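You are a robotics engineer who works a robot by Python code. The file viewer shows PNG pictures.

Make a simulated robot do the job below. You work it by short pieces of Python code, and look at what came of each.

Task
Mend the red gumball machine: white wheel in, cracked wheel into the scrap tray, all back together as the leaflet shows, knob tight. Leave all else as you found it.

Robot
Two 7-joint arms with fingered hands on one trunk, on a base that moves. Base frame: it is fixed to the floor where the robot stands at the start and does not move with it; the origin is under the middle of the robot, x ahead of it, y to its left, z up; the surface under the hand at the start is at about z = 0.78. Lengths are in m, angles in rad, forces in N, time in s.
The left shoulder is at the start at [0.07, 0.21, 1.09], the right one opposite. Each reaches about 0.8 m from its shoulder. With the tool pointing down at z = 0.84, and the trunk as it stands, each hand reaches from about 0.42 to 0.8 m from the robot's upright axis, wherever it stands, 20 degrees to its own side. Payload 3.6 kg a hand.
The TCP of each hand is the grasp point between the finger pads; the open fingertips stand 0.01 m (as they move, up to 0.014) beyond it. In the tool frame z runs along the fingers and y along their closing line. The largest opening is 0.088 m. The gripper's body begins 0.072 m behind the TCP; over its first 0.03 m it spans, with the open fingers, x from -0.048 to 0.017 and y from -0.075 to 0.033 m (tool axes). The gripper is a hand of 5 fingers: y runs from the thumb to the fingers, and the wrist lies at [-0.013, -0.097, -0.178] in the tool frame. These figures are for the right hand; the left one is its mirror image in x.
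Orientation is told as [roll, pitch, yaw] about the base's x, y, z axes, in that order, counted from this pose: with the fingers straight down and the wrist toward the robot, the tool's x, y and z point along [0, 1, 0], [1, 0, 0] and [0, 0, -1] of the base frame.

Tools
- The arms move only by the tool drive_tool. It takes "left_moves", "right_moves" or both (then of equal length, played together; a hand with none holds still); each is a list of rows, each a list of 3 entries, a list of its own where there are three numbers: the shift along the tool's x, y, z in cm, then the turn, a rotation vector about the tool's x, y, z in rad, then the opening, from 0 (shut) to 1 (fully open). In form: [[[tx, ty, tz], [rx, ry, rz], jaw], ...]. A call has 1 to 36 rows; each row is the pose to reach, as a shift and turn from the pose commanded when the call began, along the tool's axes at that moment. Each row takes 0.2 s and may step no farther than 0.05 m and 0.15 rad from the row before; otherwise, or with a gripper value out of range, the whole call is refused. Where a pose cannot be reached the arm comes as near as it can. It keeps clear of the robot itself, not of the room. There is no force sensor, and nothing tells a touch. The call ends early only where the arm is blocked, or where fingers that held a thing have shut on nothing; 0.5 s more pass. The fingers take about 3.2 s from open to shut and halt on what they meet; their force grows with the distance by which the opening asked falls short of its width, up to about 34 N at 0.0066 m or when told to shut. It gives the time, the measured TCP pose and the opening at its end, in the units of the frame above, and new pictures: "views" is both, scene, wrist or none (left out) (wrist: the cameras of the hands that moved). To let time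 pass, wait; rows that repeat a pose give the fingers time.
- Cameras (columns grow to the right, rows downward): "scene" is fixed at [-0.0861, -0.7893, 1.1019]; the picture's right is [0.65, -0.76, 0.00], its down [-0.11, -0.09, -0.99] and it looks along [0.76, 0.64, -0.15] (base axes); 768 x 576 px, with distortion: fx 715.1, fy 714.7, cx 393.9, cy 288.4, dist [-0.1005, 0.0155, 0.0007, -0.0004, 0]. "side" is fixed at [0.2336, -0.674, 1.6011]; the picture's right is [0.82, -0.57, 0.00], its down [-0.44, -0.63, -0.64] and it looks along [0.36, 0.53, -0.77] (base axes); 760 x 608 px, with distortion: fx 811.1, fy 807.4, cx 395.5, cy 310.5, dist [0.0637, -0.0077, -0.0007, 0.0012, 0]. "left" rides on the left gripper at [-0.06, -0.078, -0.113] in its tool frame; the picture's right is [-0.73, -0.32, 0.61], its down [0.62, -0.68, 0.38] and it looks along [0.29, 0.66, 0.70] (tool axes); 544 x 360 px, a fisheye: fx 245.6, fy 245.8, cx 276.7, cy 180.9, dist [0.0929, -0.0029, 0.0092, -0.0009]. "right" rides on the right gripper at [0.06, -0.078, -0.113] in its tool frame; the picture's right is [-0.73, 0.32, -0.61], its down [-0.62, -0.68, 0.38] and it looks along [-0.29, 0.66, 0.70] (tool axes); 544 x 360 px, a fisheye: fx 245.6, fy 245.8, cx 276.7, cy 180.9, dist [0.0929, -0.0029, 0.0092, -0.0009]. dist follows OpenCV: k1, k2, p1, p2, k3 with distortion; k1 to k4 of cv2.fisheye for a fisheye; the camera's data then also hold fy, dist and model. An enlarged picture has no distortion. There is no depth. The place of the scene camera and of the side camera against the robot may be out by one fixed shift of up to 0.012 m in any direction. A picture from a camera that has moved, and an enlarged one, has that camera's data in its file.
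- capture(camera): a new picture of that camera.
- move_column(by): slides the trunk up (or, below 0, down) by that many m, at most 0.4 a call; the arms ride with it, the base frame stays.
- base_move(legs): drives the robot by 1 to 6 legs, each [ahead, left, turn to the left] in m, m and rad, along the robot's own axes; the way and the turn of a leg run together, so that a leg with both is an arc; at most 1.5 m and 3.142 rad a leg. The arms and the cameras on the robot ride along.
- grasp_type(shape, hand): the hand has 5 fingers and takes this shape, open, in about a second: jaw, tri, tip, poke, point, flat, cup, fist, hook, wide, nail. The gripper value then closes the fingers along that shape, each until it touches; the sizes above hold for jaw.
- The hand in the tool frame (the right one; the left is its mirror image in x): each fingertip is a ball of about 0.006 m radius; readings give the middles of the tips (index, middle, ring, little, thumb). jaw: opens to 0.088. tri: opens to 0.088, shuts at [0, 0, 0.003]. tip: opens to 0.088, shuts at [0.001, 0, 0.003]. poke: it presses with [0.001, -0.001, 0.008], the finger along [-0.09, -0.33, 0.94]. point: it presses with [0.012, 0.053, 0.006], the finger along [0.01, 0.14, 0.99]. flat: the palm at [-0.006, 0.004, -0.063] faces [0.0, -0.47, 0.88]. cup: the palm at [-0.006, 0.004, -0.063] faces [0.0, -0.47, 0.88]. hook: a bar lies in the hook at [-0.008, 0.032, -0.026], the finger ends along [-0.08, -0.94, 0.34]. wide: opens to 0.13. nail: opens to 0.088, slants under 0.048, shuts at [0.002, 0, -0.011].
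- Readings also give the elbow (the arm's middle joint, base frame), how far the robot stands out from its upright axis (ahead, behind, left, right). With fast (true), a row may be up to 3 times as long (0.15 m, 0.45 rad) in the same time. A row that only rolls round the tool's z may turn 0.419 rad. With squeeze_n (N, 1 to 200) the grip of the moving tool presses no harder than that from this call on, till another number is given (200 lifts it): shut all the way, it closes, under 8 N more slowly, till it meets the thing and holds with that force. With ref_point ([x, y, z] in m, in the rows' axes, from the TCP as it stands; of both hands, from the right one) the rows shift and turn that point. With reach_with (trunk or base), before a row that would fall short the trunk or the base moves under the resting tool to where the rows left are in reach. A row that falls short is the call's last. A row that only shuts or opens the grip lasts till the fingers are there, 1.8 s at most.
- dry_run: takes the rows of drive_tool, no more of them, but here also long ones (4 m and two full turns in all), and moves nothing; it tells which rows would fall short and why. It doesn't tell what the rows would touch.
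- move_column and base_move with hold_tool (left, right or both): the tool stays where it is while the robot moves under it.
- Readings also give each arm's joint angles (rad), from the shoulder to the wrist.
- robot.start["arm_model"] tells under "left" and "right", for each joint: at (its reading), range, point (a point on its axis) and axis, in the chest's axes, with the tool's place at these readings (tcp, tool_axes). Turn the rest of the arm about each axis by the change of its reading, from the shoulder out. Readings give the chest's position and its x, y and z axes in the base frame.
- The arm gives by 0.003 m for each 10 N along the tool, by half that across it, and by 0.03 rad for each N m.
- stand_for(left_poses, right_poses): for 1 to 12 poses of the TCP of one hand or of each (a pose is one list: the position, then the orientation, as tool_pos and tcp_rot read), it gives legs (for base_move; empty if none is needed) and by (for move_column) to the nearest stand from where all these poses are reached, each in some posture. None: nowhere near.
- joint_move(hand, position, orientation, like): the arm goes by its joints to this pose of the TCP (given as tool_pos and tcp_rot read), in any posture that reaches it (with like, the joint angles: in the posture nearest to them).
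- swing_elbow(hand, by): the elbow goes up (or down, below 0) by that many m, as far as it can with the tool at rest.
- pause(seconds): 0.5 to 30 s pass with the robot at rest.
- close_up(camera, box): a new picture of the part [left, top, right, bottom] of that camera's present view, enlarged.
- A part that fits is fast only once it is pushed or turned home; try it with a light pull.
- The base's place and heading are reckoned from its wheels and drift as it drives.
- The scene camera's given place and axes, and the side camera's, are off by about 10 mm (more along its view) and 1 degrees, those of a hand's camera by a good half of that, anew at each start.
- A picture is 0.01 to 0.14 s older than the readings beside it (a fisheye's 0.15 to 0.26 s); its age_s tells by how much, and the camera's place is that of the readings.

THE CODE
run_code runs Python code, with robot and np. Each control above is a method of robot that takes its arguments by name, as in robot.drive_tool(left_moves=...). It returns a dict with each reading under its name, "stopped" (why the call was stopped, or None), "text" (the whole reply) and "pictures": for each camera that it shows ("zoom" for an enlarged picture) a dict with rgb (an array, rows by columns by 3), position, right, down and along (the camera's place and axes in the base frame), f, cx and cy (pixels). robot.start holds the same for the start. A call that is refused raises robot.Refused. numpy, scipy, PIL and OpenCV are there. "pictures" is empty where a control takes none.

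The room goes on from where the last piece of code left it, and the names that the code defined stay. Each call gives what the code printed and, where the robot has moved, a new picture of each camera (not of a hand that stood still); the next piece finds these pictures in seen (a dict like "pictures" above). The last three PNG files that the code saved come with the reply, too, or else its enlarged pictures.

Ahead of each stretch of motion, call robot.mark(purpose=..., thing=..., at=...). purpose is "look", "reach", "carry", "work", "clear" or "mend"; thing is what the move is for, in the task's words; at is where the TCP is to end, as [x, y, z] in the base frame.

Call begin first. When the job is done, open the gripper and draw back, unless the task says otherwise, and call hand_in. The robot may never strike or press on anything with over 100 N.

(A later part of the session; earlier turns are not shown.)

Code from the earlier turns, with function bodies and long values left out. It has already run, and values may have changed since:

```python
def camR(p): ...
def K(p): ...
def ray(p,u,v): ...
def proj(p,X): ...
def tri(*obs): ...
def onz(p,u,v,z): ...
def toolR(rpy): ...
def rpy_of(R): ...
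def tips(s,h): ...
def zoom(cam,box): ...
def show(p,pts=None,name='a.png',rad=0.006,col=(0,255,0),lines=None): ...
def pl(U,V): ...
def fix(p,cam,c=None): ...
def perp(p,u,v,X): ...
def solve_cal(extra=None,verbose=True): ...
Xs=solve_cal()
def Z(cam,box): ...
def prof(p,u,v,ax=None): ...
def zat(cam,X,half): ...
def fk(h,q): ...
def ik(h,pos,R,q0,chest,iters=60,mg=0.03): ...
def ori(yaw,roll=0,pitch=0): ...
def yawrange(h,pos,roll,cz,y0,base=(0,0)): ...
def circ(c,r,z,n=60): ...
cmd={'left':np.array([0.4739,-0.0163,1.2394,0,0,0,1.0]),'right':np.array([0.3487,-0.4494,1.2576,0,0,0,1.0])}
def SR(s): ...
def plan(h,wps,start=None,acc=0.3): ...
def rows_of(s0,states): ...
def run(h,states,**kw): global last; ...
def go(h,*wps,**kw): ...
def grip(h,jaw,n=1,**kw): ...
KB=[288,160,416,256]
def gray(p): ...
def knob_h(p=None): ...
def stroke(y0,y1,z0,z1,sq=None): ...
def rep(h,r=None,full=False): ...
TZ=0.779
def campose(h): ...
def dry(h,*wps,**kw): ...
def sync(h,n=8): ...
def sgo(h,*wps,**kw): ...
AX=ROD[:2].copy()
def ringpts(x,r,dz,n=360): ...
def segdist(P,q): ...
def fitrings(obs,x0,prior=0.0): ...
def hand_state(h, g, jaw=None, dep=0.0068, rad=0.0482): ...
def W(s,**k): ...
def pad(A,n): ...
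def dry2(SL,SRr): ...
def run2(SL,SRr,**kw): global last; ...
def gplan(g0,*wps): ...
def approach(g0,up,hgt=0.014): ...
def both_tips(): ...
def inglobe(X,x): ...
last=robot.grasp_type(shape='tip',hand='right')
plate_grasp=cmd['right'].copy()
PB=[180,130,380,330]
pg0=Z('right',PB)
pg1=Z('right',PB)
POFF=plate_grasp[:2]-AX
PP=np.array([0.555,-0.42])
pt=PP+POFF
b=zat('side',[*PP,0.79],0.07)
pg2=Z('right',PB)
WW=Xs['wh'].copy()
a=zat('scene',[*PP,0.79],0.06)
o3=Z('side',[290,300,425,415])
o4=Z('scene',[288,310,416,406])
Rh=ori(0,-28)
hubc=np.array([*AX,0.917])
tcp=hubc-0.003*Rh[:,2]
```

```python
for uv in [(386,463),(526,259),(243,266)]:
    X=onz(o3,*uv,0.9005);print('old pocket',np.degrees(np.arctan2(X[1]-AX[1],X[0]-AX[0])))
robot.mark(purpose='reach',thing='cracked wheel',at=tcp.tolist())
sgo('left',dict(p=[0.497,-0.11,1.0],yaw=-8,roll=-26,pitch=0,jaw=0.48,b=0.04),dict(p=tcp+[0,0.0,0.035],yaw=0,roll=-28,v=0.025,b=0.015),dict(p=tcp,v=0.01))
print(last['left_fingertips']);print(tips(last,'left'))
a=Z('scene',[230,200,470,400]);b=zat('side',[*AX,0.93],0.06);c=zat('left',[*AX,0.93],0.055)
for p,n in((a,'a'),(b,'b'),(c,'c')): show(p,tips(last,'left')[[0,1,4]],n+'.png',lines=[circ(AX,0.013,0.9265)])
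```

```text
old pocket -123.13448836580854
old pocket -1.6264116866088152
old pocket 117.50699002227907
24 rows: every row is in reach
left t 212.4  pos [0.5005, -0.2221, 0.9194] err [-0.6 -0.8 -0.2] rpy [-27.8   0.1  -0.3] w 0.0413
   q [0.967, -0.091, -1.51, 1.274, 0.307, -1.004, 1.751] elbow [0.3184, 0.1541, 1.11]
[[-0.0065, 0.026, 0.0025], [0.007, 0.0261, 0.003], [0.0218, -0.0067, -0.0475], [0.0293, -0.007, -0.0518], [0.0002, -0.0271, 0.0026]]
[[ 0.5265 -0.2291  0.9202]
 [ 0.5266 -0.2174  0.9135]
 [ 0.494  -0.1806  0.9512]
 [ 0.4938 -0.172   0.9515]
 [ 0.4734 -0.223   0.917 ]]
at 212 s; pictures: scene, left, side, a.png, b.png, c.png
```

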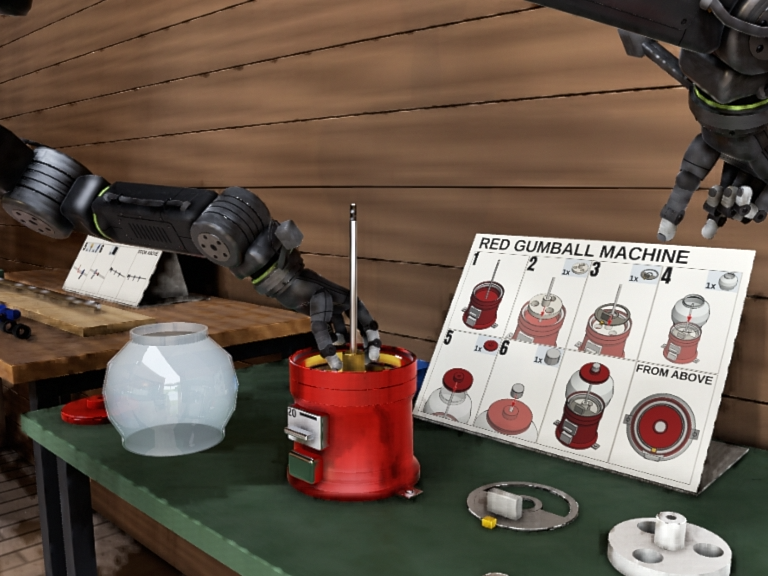

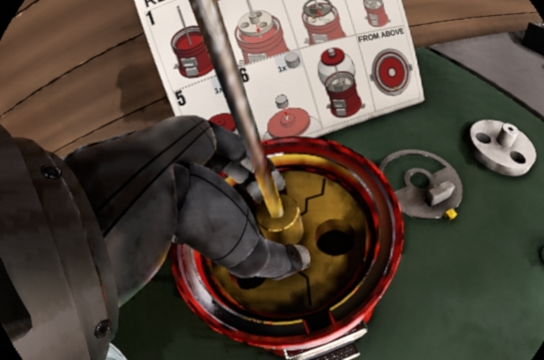

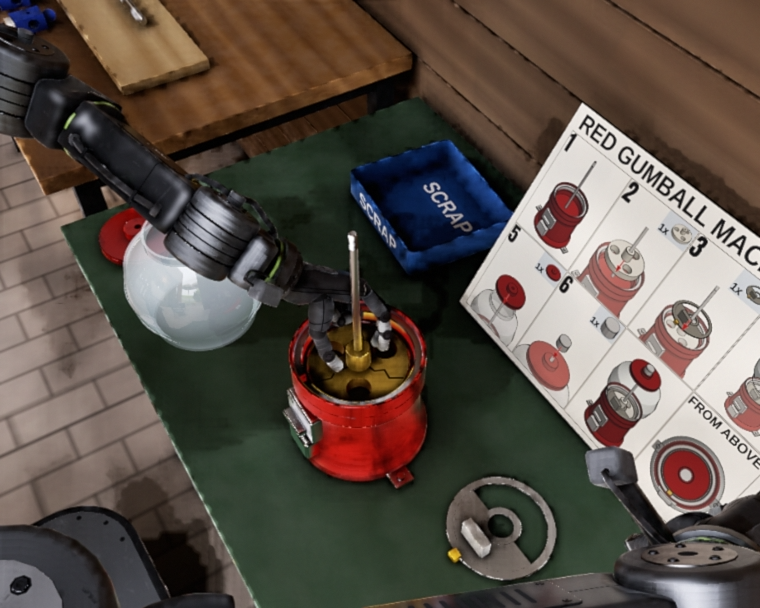

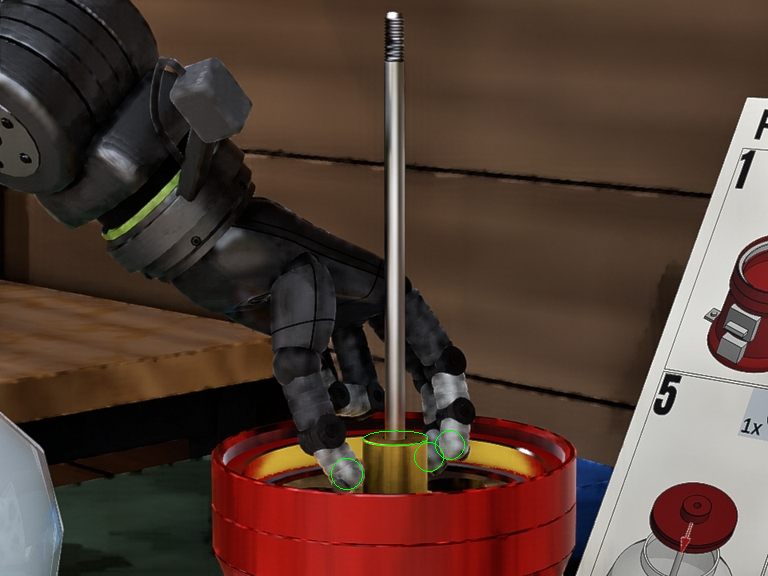

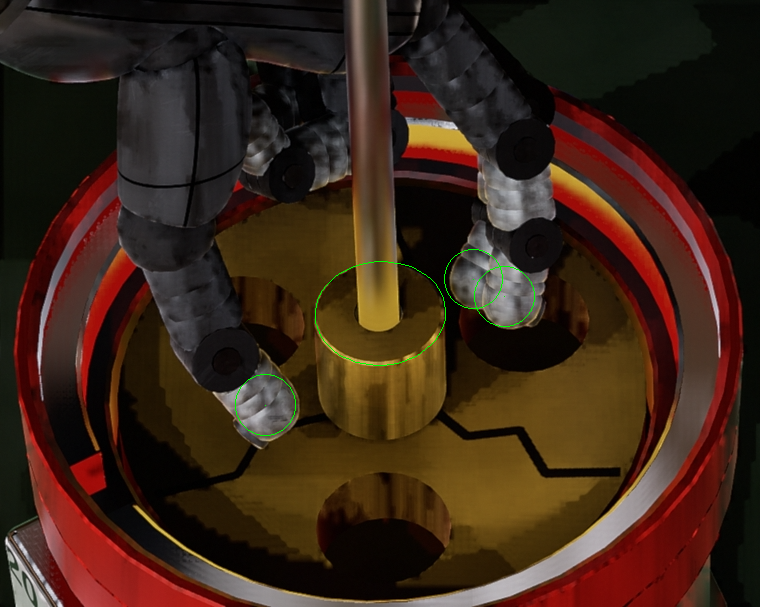

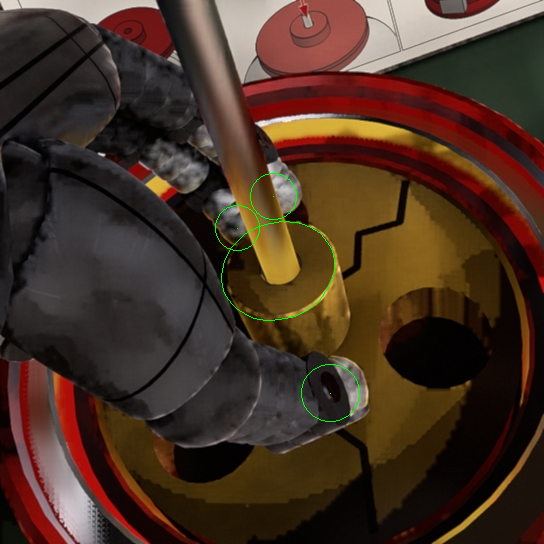

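```python
grip('left',0.0,squeeze_n=20)
LB=[190,130,390,330]
w0=Z('left',LB)
TRAY=np.array([0.776,0.025])
robot.mark(purpose='carry',thing='cracked wheel',at=[*TRAY,0.82])
sgo('left',dict(d=[0.0004,0.0003,0.06],v=0.01))
print(last['left_fingertips'])
w1=Z('left',LB);a=Z('scene',[272,260,432,380])
show(w0,None,'a.png');show(w1,None,'b.png');show(a,None,'c.png',lines=[circ(AX,0.054,0.9605),circ(AX,0.013,0.9865)])
```

```text
left t 214.4  pos [0.5003, -0.2219, 0.9192] err [-0.8 -0.6 -0.4] rpy [-27.8   0.   -0.2] w 0.0184
  tips [[-0.008, 0.0141, 0.0027], [0.0077, 0.0145, 0.0027], [0.0211, -0.0067, -0.0511], [0.0297, -0.0072, -0.0557], [-0.0013, -0.0162, 0.0021]]
10 rows: every row is in reach
left t 216.8  pos [0.5005, -0.2216, 0.9789] err [-1.  -0.6 -0.7] rpy [-27.8   0.   -0.3] w 0.0157
   q [1.107, -0.063, -1.517, 1.41, 0.433, -1.115, 1.782] elbow [0.3458, 0.1627, 1.1467]
[[-0.0075, 0.0133, 0.0034], [0.0072, 0.0153, 0.0023], [0.0214, -0.0043, -0.0554], [0.0311, -0.0036, -0.0593], [0.0007, -0.0165, 0.0027]]
at 217 s; pictures: scene, left, side, a.png, b.png, c.png
```

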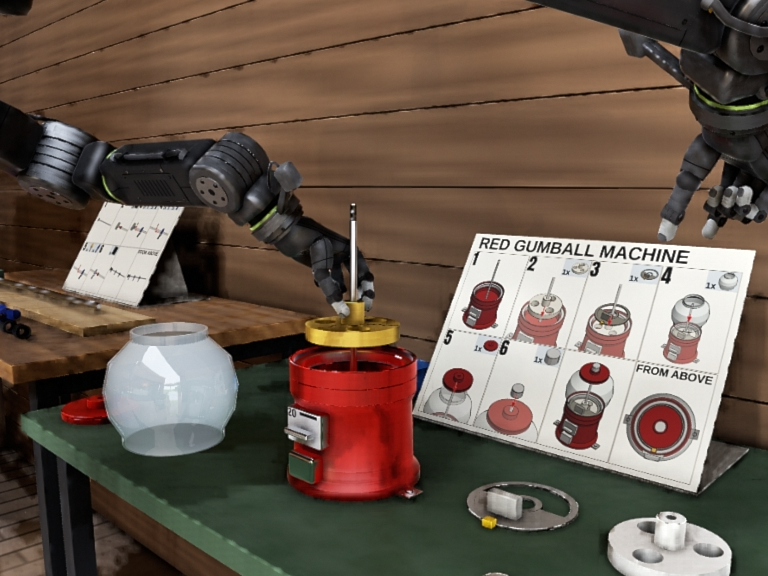

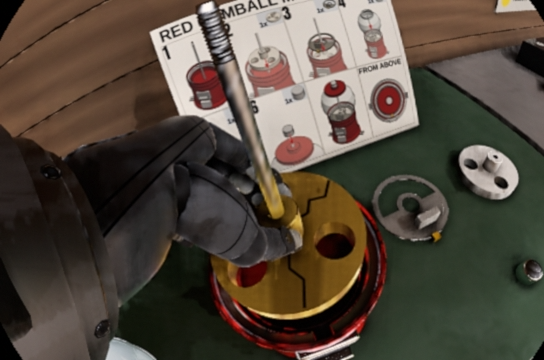

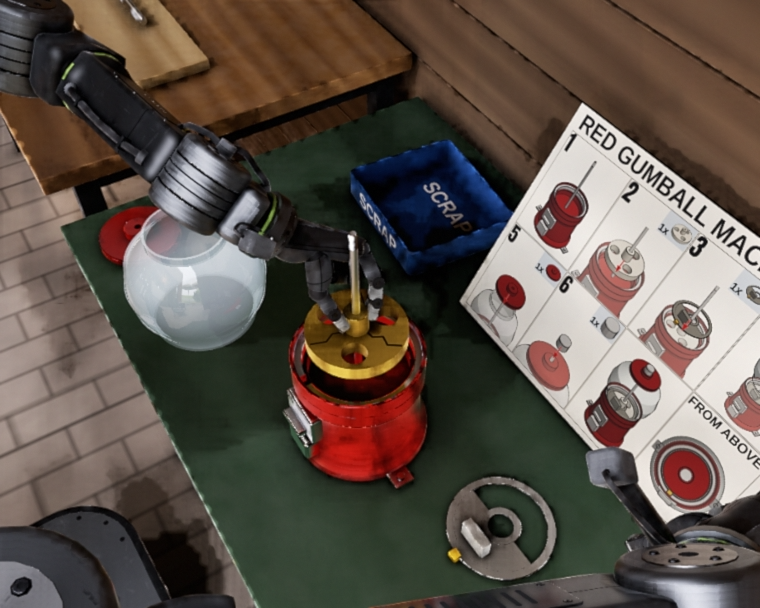

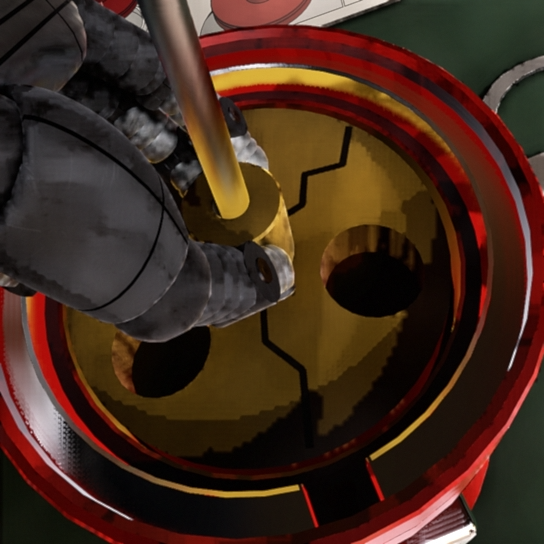

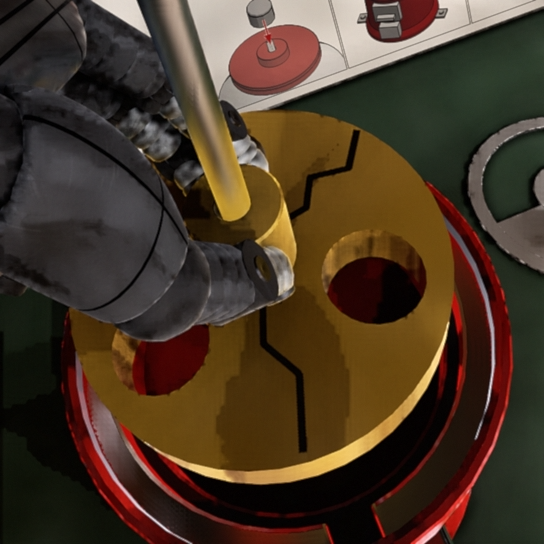

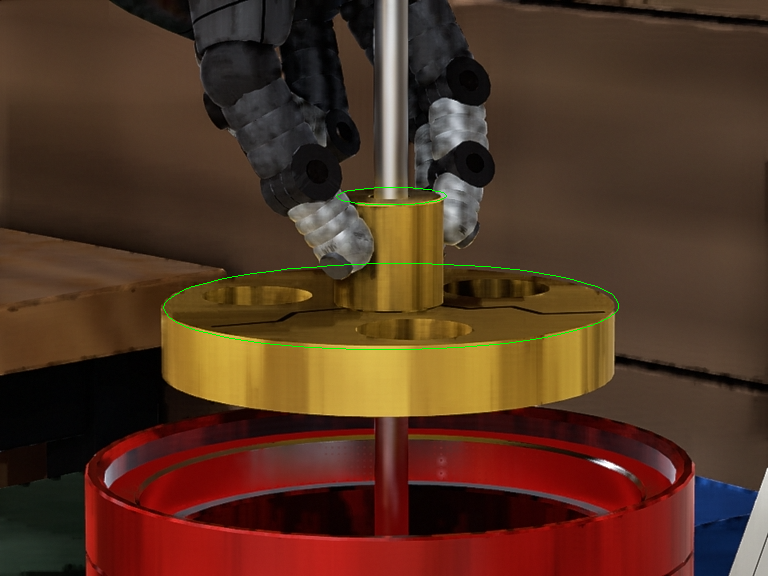

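```python
TRAY=np.array([0.769,0.032])
sgo('left',dict(z=1.142,v=0.016,b=0.002),dict(z=1.17,v=0.022,b=0.014),dict(p=[0.62,-0.09,1.16],yaw=15,b=0.06),dict(p=[*TRAY,1.035],yaw=30))
a=zat('scene',[*TRAY,1.02],0.07);b=zat('side',[*TRAY,1.02],0.07)
for p,n in((a,'a'),(b,'b')): show(p,None,n+'.png',lines=[circ(TRAY,0.054,1.016)])
o5=Z('side',[290,300,425,415]);show(o5,None,'c.png')
```

```text
27 rows: every row is in reach
left t 222.8  pos [0.7705, 0.0334, 1.0357] err [1.5 1.4 0.7] rpy [-27.8   0.1  30. ] w 0.0166
   q [1.405, 0.042, -1.543, 0.586, 0.948, -0.792, 1.478] elbow [0.3761, 0.1927, 1.2284]
at 223 s; pictures: scene, left, side, a.png, b.png, c.png
```

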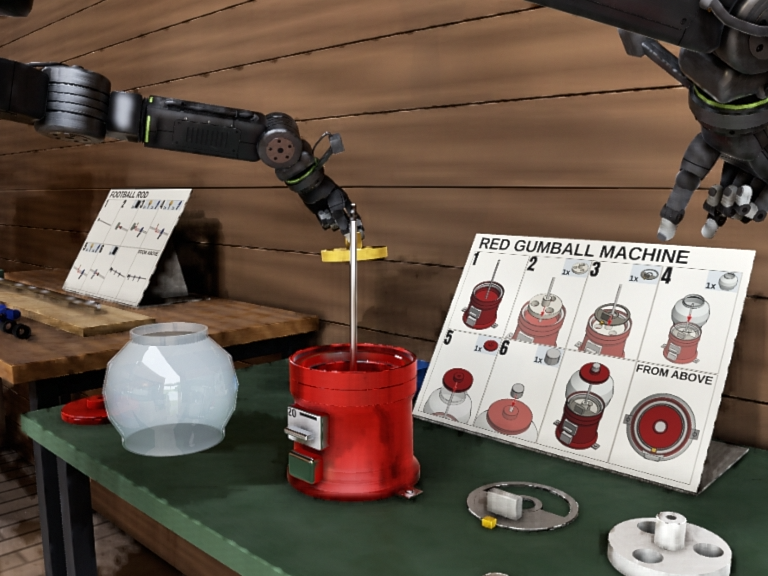

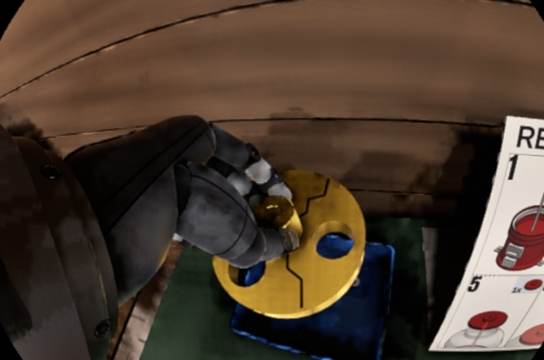

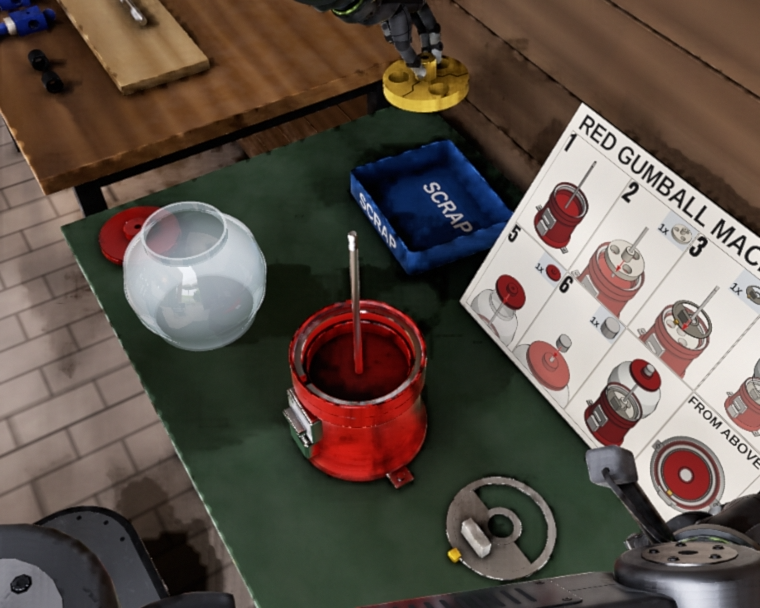

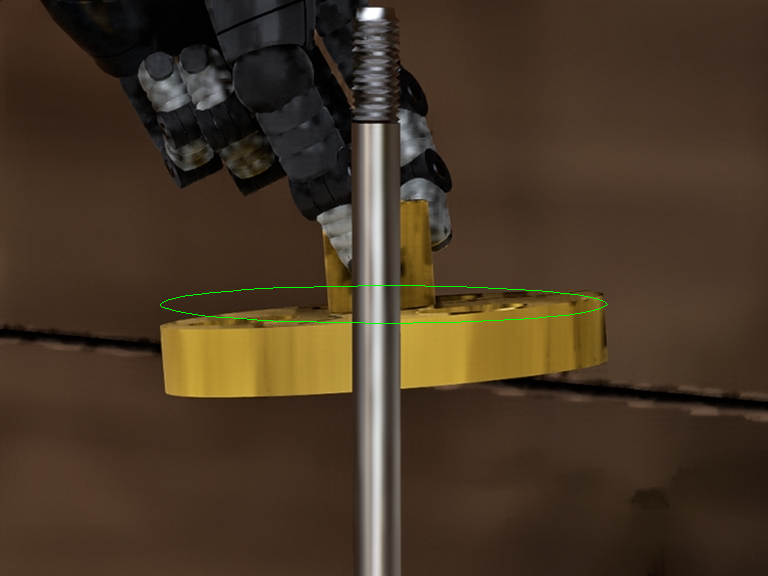

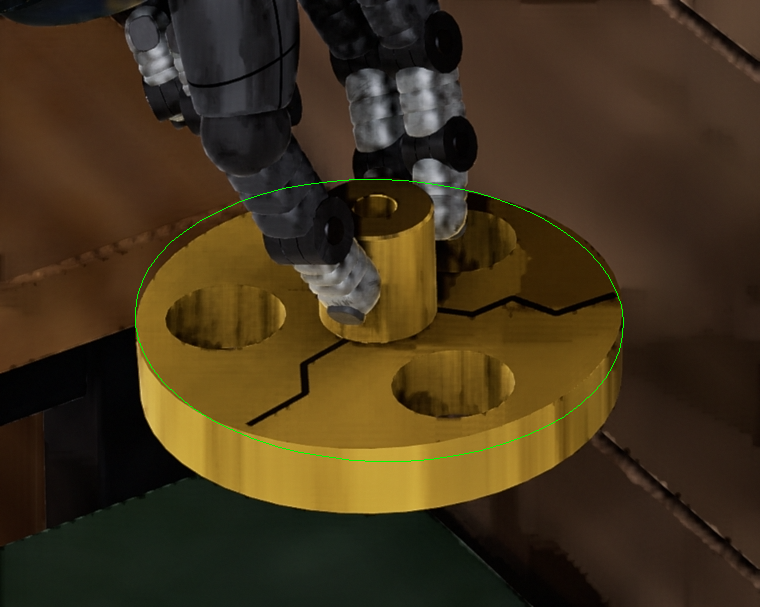

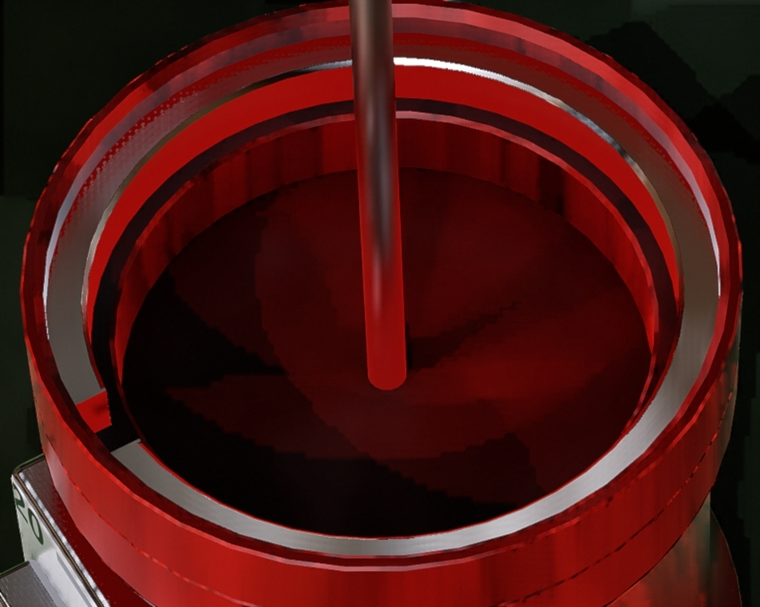

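```python
wx=fitrings([(a,0.054,0,[(160,326),(604,294)]),(a,0.054,-0.018,[(165,394),(260,397),(450,383),(560,371),(608,361)]),(b,0.054,0,[(136,325),(622,308),(380,449),(250,428),(520,420),(240,202),(500,199)]),(b,0.054,-0.018,[(380,513)])],np.array([*TRAY,1.016,0,0]))
w2=Z('left',LB)
def column(by):
    global last
    last=robot.move_column(by=by);print(last['stopped'],last['chest position'])
    for h in cmd: cmd[h][2]+=by;sync(h);rep(h)
column(-0.195)
w3=Z('left',LB)
sgo('left',dict(z=0.8215,roll=-24.5,v=0.007))
b=zat('side',[*TRAY,0.81],0.1);show(b,None,'c.png',lines=[circ(TRAY,0.054,0.801)])
show(w2,None,'a.png');show(w3,None,'b.png')
```

```text
fit [ 0.7702  0.034   1.0159 -0.0778 -0.0164] tilt deg [-4.4553 -0.9382] rms mm 0.83
None [0.0037, -0.002, 1.0837]
sync left [  0.7685   0.0333   0.8409 -27.9983   0.0277  30.0245] change [-0.0005  0.0013  0.0009  0.0017  0.0277  0.0245] rms 0.29
left t 225.9  pos [0.7689, 0.0336, 0.8408] err [ 0.4  0.3 -0.1] rpy [-27.9   0.1  30.1] w 0.017
sync right [  0.538   -0.5818   0.8872  27.8607   0.0453 -15.0393] change [ 0.0009  0.0009  0.0022 -0.1393  0.0453 -0.0393] rms 0.26
right t 225.9  pos [0.537, -0.5819, 0.8873] err [-1.  -0.1  0.1] rpy [ 27.9  -0.2 -15.1] w 0.0516
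7 rows: every row is in reach
left t 228.2  pos [0.7694, 0.0349, 0.8213] err [ 0.9  1.6 -0.2] rpy [-24.3  -0.3  30. ] w 0.0167
   q [1.386, -0.061, -1.552, 0.393, 0.995, -0.768, 1.363] elbow [0.3694, 0.1611, 1.0267]
at 228 s; pictures: scene, right, left, side, c.png, a.png, b.png
```

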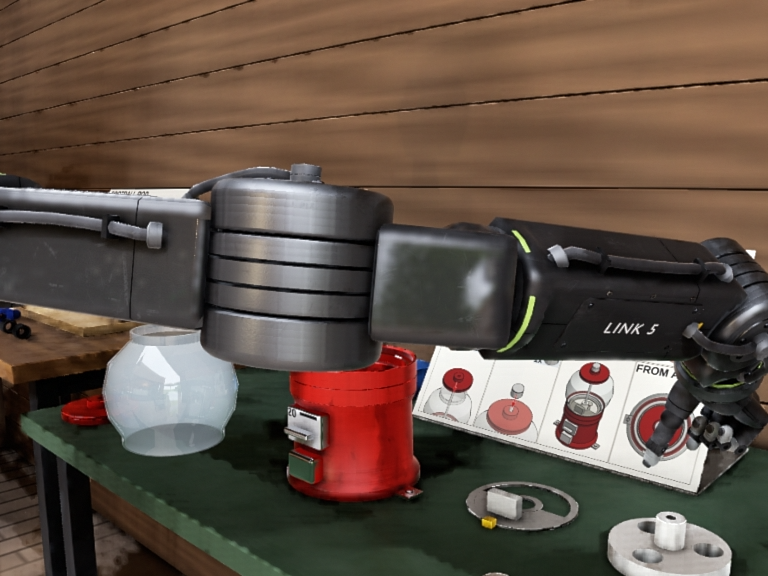

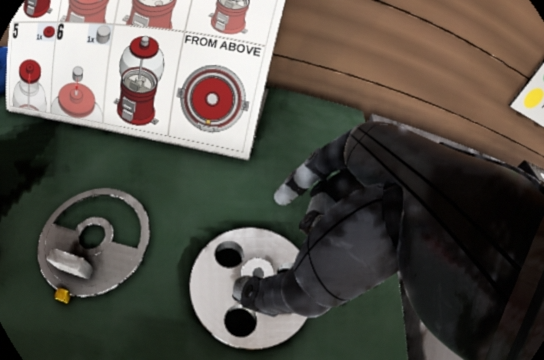

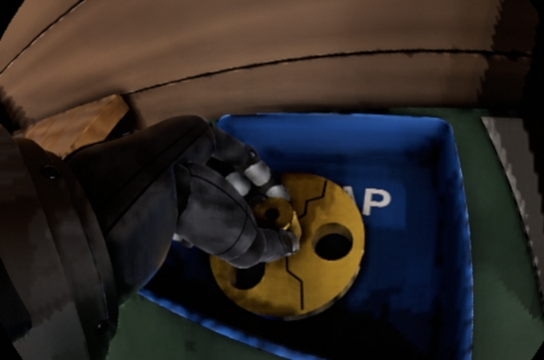

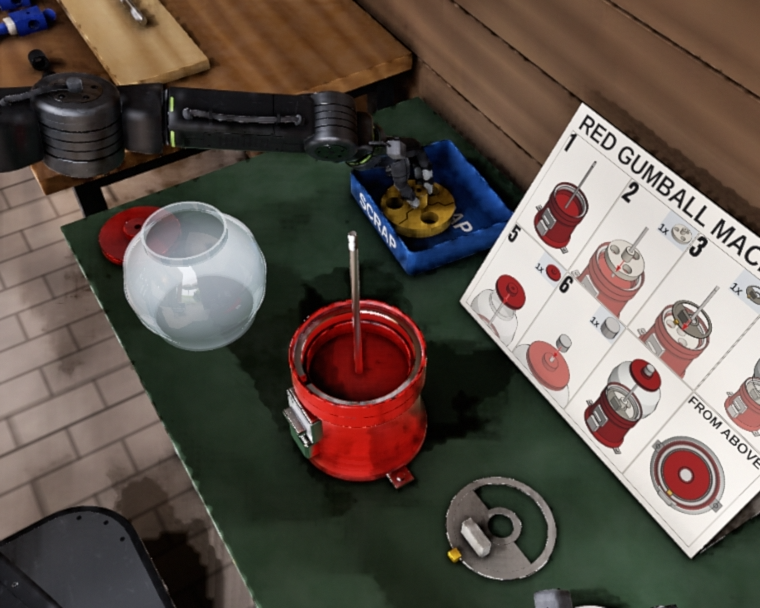

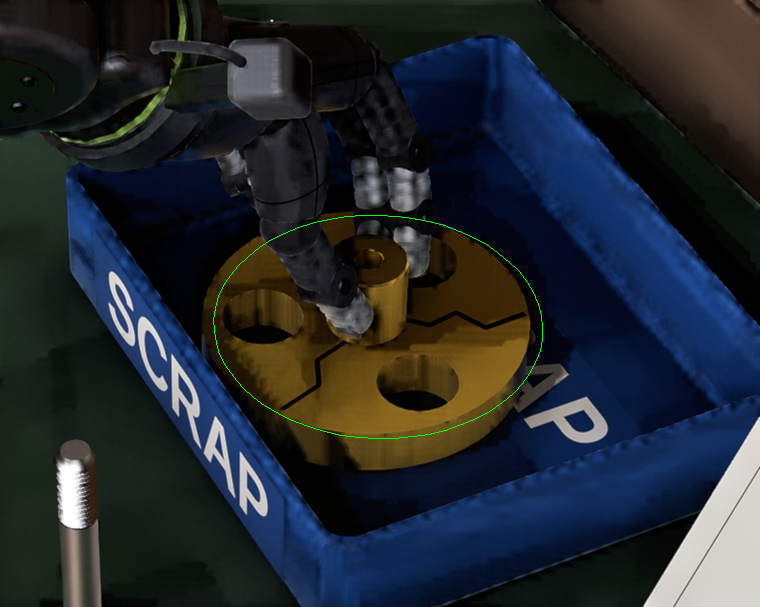

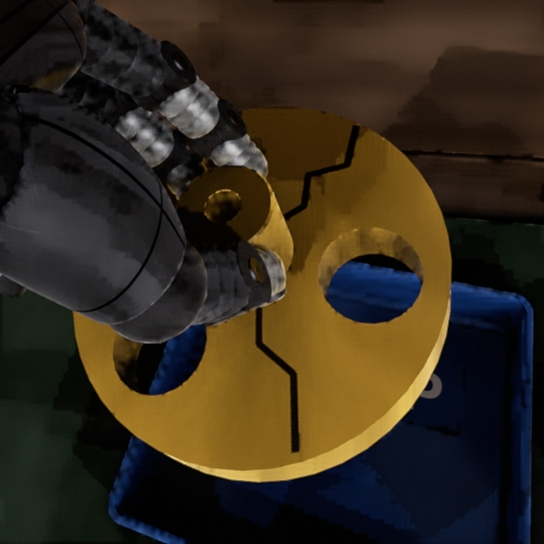

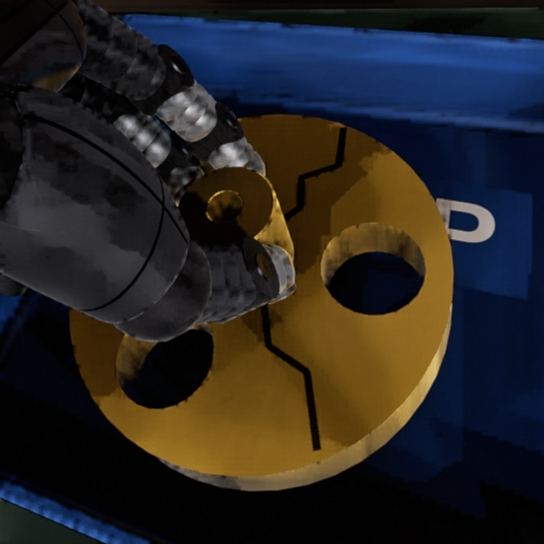

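```python
robot.mark(purpose='clear',thing='cracked wheel',at=[0.68,0.06,0.93])
grip('left',0.5)
sgo('left',dict(z=0.89,v=0.025,b=0.025),dict(p=[0.68,0.06,0.93],roll=-10,yaw=0))
b=zat('side',[*TRAY,0.81],0.1);show(b,None,'a.png',lines=[circ(TRAY,0.054,0.801)])
robot.mark(purpose='reach',thing='white wheel',at=[WW[0],WW[1],0.816])
last=robot.grasp_type(shape='tri',hand='right');cmd['right'][6]=1.0
c=zat('right',WW-[0,0,0.015],0.065);show(c,None,'b.png',lines=[circ(WW,0.013,0.8228),circ(WW,0.054,0.7969)])
for y in (10,20,30):
    Rw=ori(y,28);dry('right',dict(p=np.array([WW[0],WW[1],0.8133])-0.003*Rw[:,2],yaw=y,roll=28,pitch=0))
```

```text
left t 230.0  pos [0.7693, 0.0348, 0.8217] err [0.8 1.5 0.2] rpy [-24.3  -0.3  30. ] w 0.0437
  tips [[-0.007, 0.0281, 0.0039], [0.0084, 0.0283, 0.002], [0.0214, -0.0058, -0.0473], [0.0298, -0.0073, -0.0521], [0.0003, -0.0288, 0.002]]
10 rows: every row is in reach
left t 232.3  pos [0.6795, 0.0598, 0.9296] err [-0.5 -0.2 -0.4] rpy [-9.9  0.1  0.2] w 0.0437
   q [1.593, 0.398, -1.539, 1.241, 1.157, -1.084, 1.002] elbow [0.3641, 0.3003, 1.0893]
7 rows: right hand would fall short: row 5, 6, 7 (row 5: the arm is stretched; short by 0.017 m and 0.105 rad; no clear posture reaches the last pose from here; it does with the base 0.0 m ahead and -0.1 to the left; it does with the tool turned by [-0.314, -0.384, -0.175] rad about the base axes; with reach_with the robot looks for a place from which the rows are in reach)
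8 rows: right hand would fall short: row 4, 5, 6, 7, 8 (row 4: the arm is stretched; short by 0.003 m and 0.017 rad; no clear posture reaches the last pose from here; it does with the base 0.071 m ahead and -0.071 to the left; with reach_with the robot looks for a place from which the rows are in reach)
10 rows: right hand would fall short: row 5, 6, 7, 8, 9, 10 (row 5: joint 6 at its end (1 is at the shoulder); short by 0.011 m and 0.105 rad; no clear posture reaches the last pose from here; it does with the base 0.0 m ahead and -0.2 to the left; with reach_with the robot looks for a place from which the rows are in reach)
at 234 s; pictures: scene, right, left, side, a.png, b.png
```

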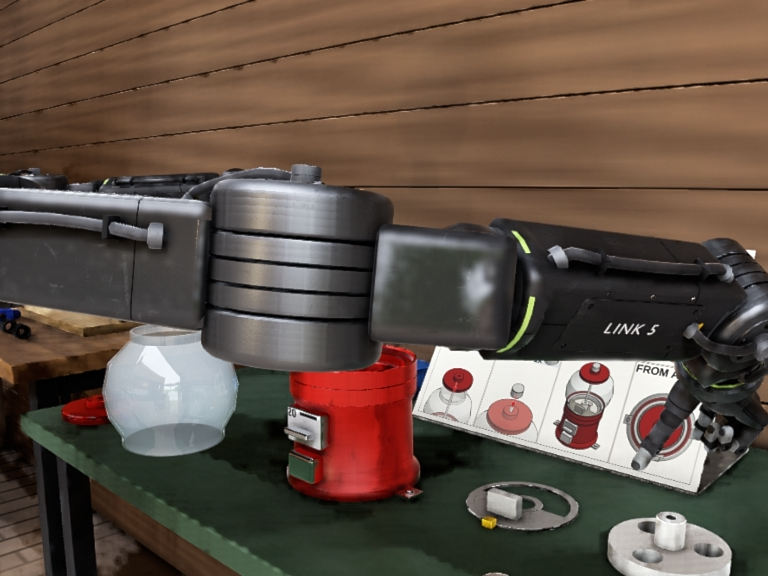

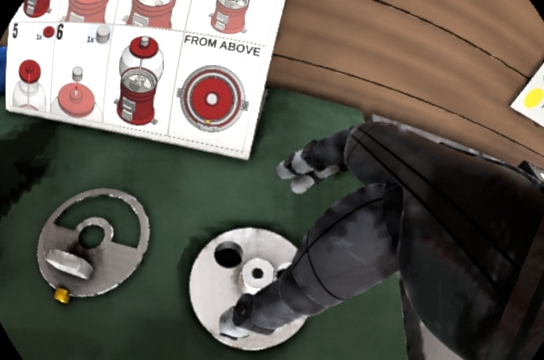

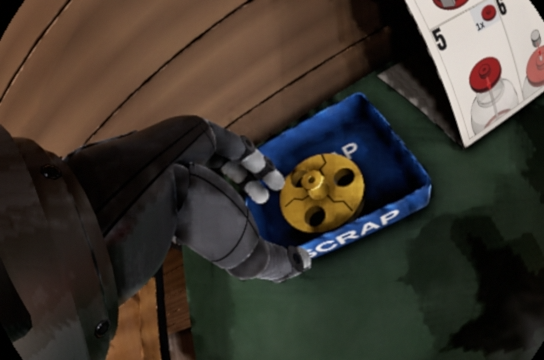

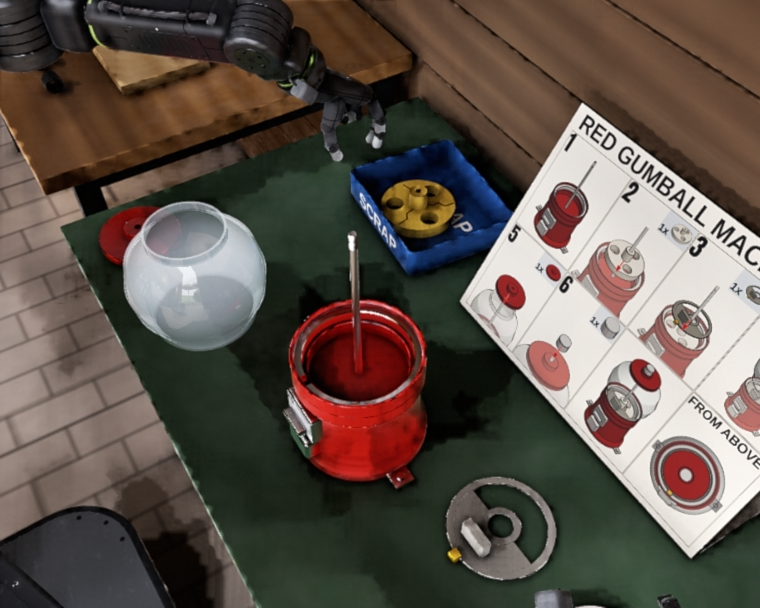

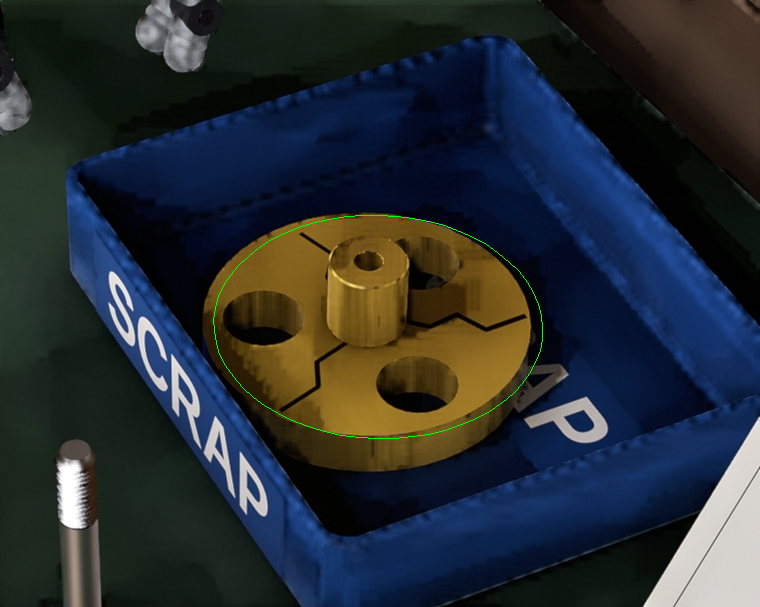

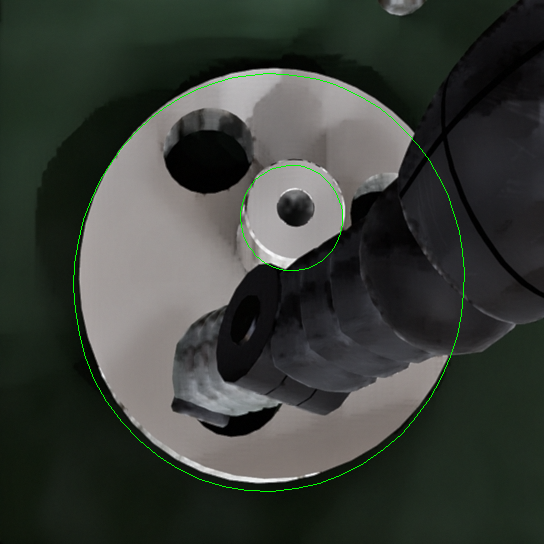

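```python
WY=-72
Rw=ori(WY,28);hubw=np.array([0.538,-0.5832,0.8130]);tcpw=hubw-0.003*Rw[:,2]
sgo('right',dict(p=tcpw+[0,0,0.028],yaw=WY,roll=28,pitch=0,jaw=0.52,b=0.012),dict(p=tcpw,jaw=0.47,v=0.01))
print(tips(last,'right'))
a=Z('scene',[600,456,760,576]);c=zat('right',hubw,0.06)
for p,n in((a,'a'),(c,'c')): show(p,tips(last,'right')[[0,1,4]],n+'.png',lines=[circ(hubw,0.013,0.8228),circ(hubw,0.054,0.7969)])
```

```text
14 rows: every row is in reach
right t 238.9  pos [0.5376, -0.5827, 0.8153] err [ 0.9  0.9 -0.3] rpy [ 28.    0.1 -71.7] w 0.0363
   q [1.321, 1.435, -1.651, 1.504, 0.78, -0.78, 1.934] elbow [0.139, -0.5094, 1.0643]
[[ 0.554  -0.6075  0.8143]
 [ 0.538  -0.6039  0.8102]
 [ 0.4971 -0.5898  0.8478]
 [ 0.4861 -0.5927  0.848 ]
 [ 0.5333 -0.5673  0.8152]]
at 239 s; pictures: scene, right, side, a.png, c.png
```

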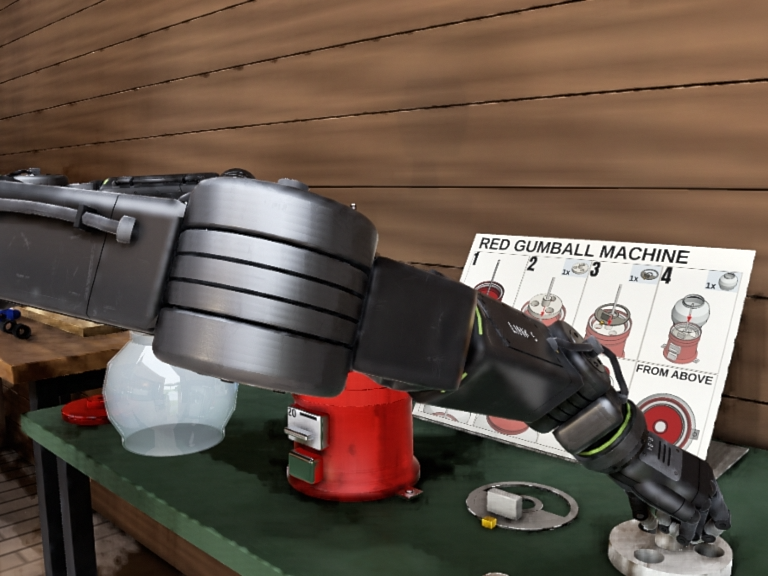

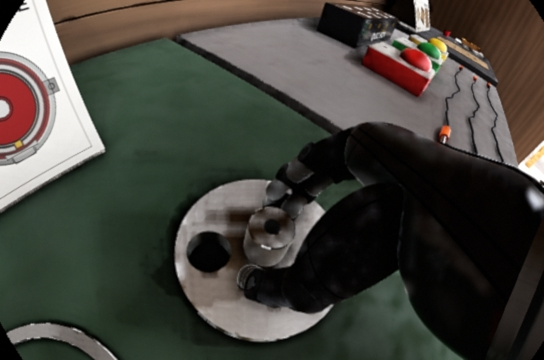

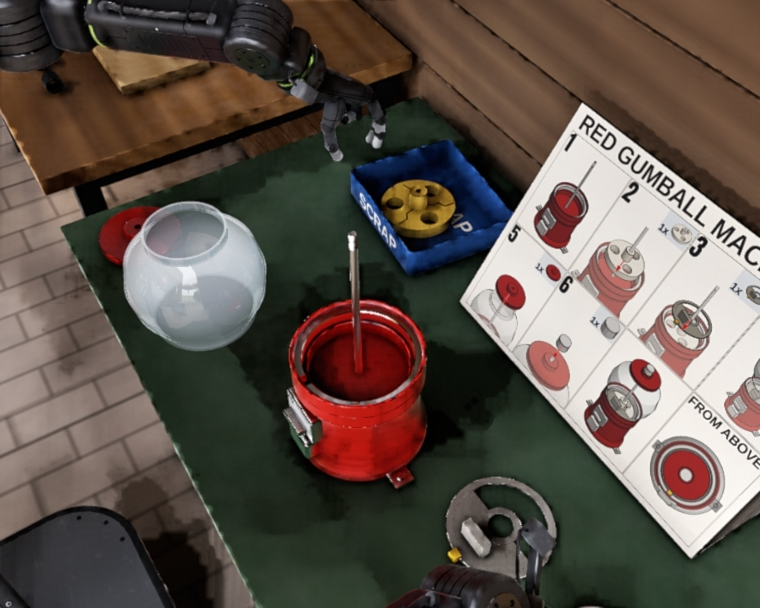

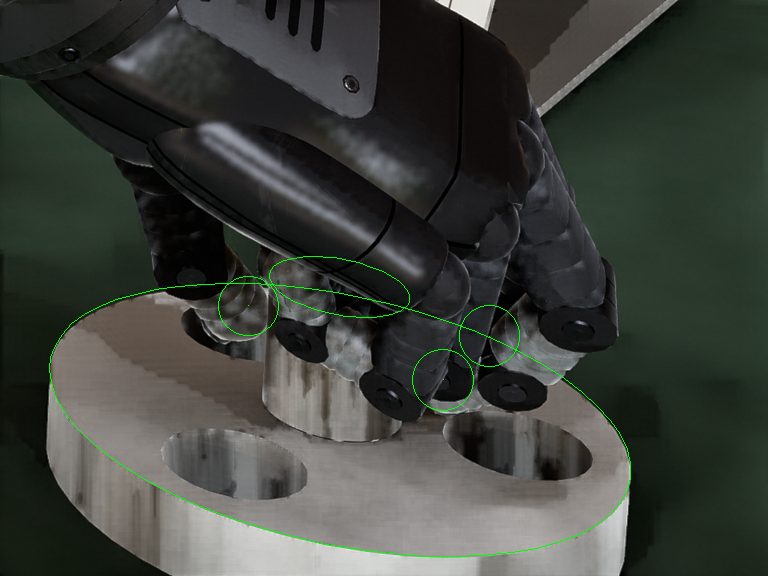

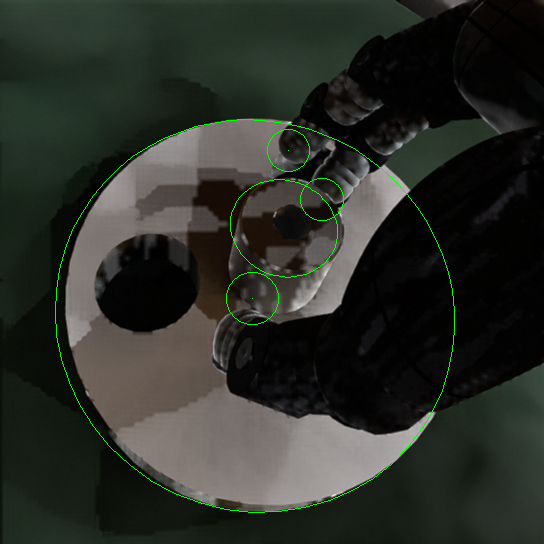

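```python
s=cmd['right'].copy();s[:2]+=[-0.0012,-0.0002];s2=s.copy();s2[6]=0
run('right',np.array([s,s2]),squeeze_n=13);print(last['right_fingertips'])
RB=[160,150,360,350]
ww0=Z('right',RB)
robot.mark(purpose='carry',thing='white wheel',at=[*AX,0.9196])
sgo('right',dict(d=[0,0,0.04],v=0.012));print(last['right_fingertips'])
ww1=Z('right',RB);a=Z('scene',[600,430,760,550])
show(ww0,None,'a.png');show(ww1,None,'b.png');show(a,None,'c.png',lines=[circ(WW,0.054,0.8369)])
```

```text
right t 241.2  pos [0.535, -0.5833, 0.8155] err [-0.5  0.5 -0.1] rpy [ 27.9   0.1 -71.8] w 0.0174
[[0.0073, 0.0138, 0.0041], [-0.0068, 0.0147, 0.003], [-0.0203, -0.006, -0.0521], [-0.0299, -0.0051, -0.0561], [-0.001, -0.0175, 0.004]]
7 rows: every row is in reach
right t 242.9  pos [0.5368, -0.5848, 0.8554] err [ 1.3 -1.  -0.2] rpy [ 27.9   0.1 -71.8] w 0.0171
   q [1.374, 1.471, -1.592, 1.543, 0.85, -0.866, 1.829] elbow [0.1293, -0.5148, 1.07]
[[0.0078, 0.0142, 0.0037], [-0.0085, 0.0143, 0.0027], [-0.0207, -0.004, -0.0555], [-0.0306, -0.0048, -0.0598], [-0.0003, -0.0173, 0.0023]]
at 243 s; pictures: scene, right, side, a.png, b.png, c.png
```

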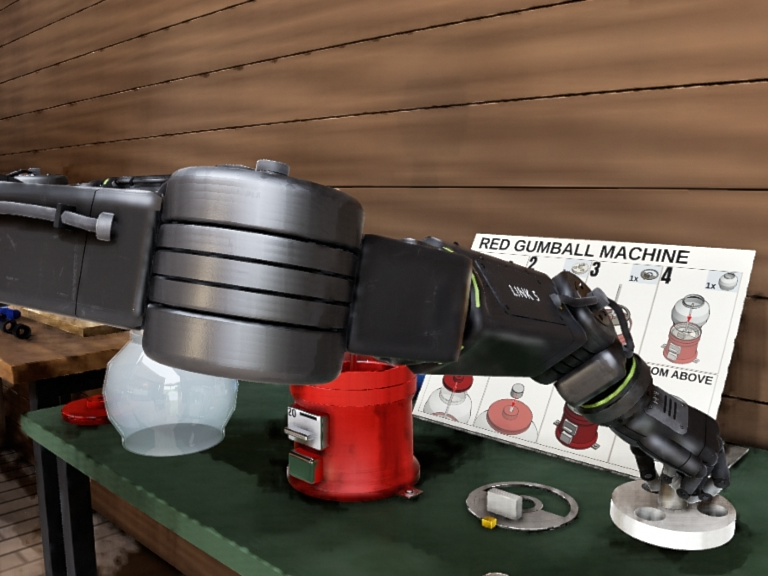

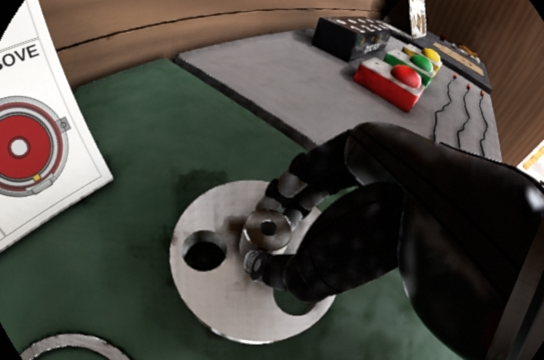

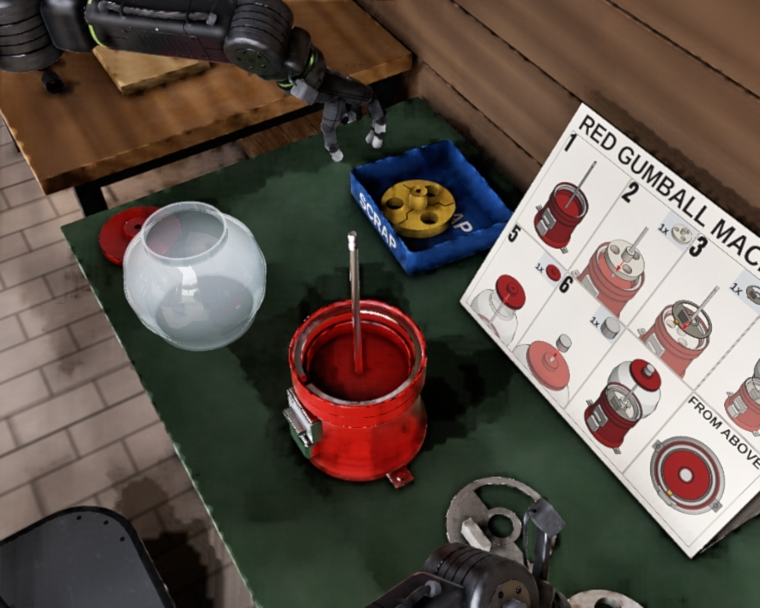

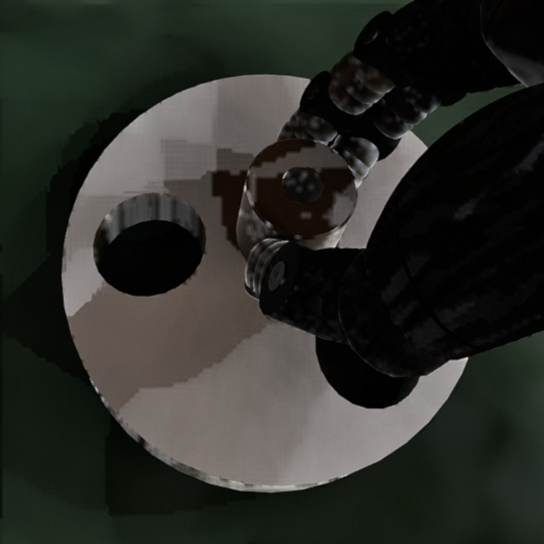

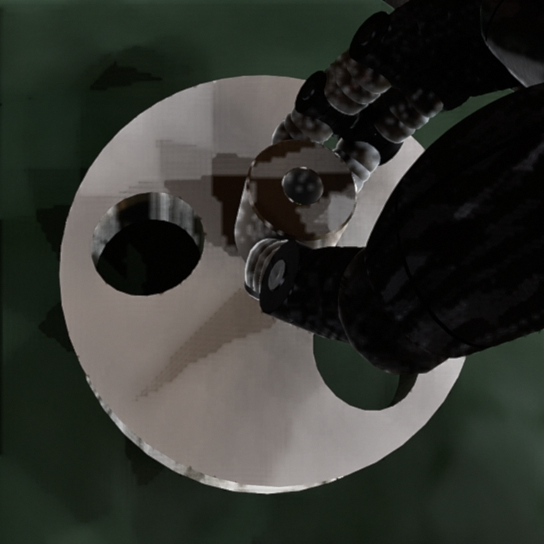

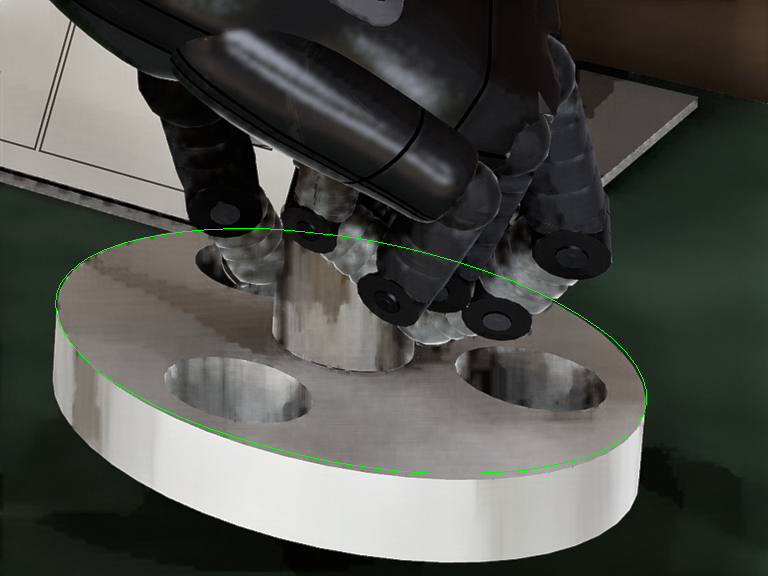

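```python
column(0.195)
Rw=ori(-2,28);tcpi=np.array([*AX,0.917])-0.003*Rw[:,2]
wps=[dict(p=[0.555,-0.38,1.165],yaw=-38,b=0.07),dict(p=[*tcpi[:2],1.17],yaw=-2,v=0.03,b=0.014),dict(z=1.142,v=0.01,b=0)]
if dry('right',*wps,dict(z=0.9196,v=0.02)):
    sgo('right',*wps);print(last['right_fingertips'])
    a=Z('scene',KB);b=zat('side',[*AX,1.115],0.062);ww2=Z('right',RB)
    for p,n in((a,'a'),(b,'b'),(ww2,'c')): show(p,None,n+'.png',lines=[circ(AX,0.054,1.1234)])
```

```text
None [0.0042, -0.0018, 1.2795]
sync left [ 0.6792  0.06    1.1241 -9.9724  0.0287 -0.0008] change [-0.0008 -0.     -0.0009  0.0276  0.001  -0.0008] rms 0.26
left t 245.9  pos [0.6794, 0.0603, 1.1222] err [ 0.2  0.3 -1.9] rpy [-9.9  0.2  0.2] w 0.0437
sync right [  0.5365  -0.5851   1.0504  28.0383  -0.0028 -71.9949] change [ 0.001  -0.0012 -0.0002  0.0383 -0.0028  0.0051] rms 0.26
right t 245.9  pos [0.5357, -0.5831, 1.0491] err [-0.8  2.  -1.3] rpy [ 27.8   0.1 -71.8] w 0.0176
29 rows: every row is in reach
18 rows: every row is in reach
right t 249.9  pos [0.5017, -0.2236, 1.1426] err [0.7 0.5 0.6] rpy [27.8  0.1 -2.1] w 0.0176
   q [1.524, 1.321, -1.463, 2.117, 1.337, -0.88, 1.086] elbow [0.1717, -0.498, 1.2767]
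[[0.0071, 0.0145, 0.0031], [-0.0075, 0.0136, 0.0033], [-0.0207, -0.004, -0.0555], [-0.0306, -0.0048, -0.0598], [-0.0003, -0.0173, 0.0023]]
at 250 s; pictures: scene, right, left, side, a.png, b.png, c.png
```

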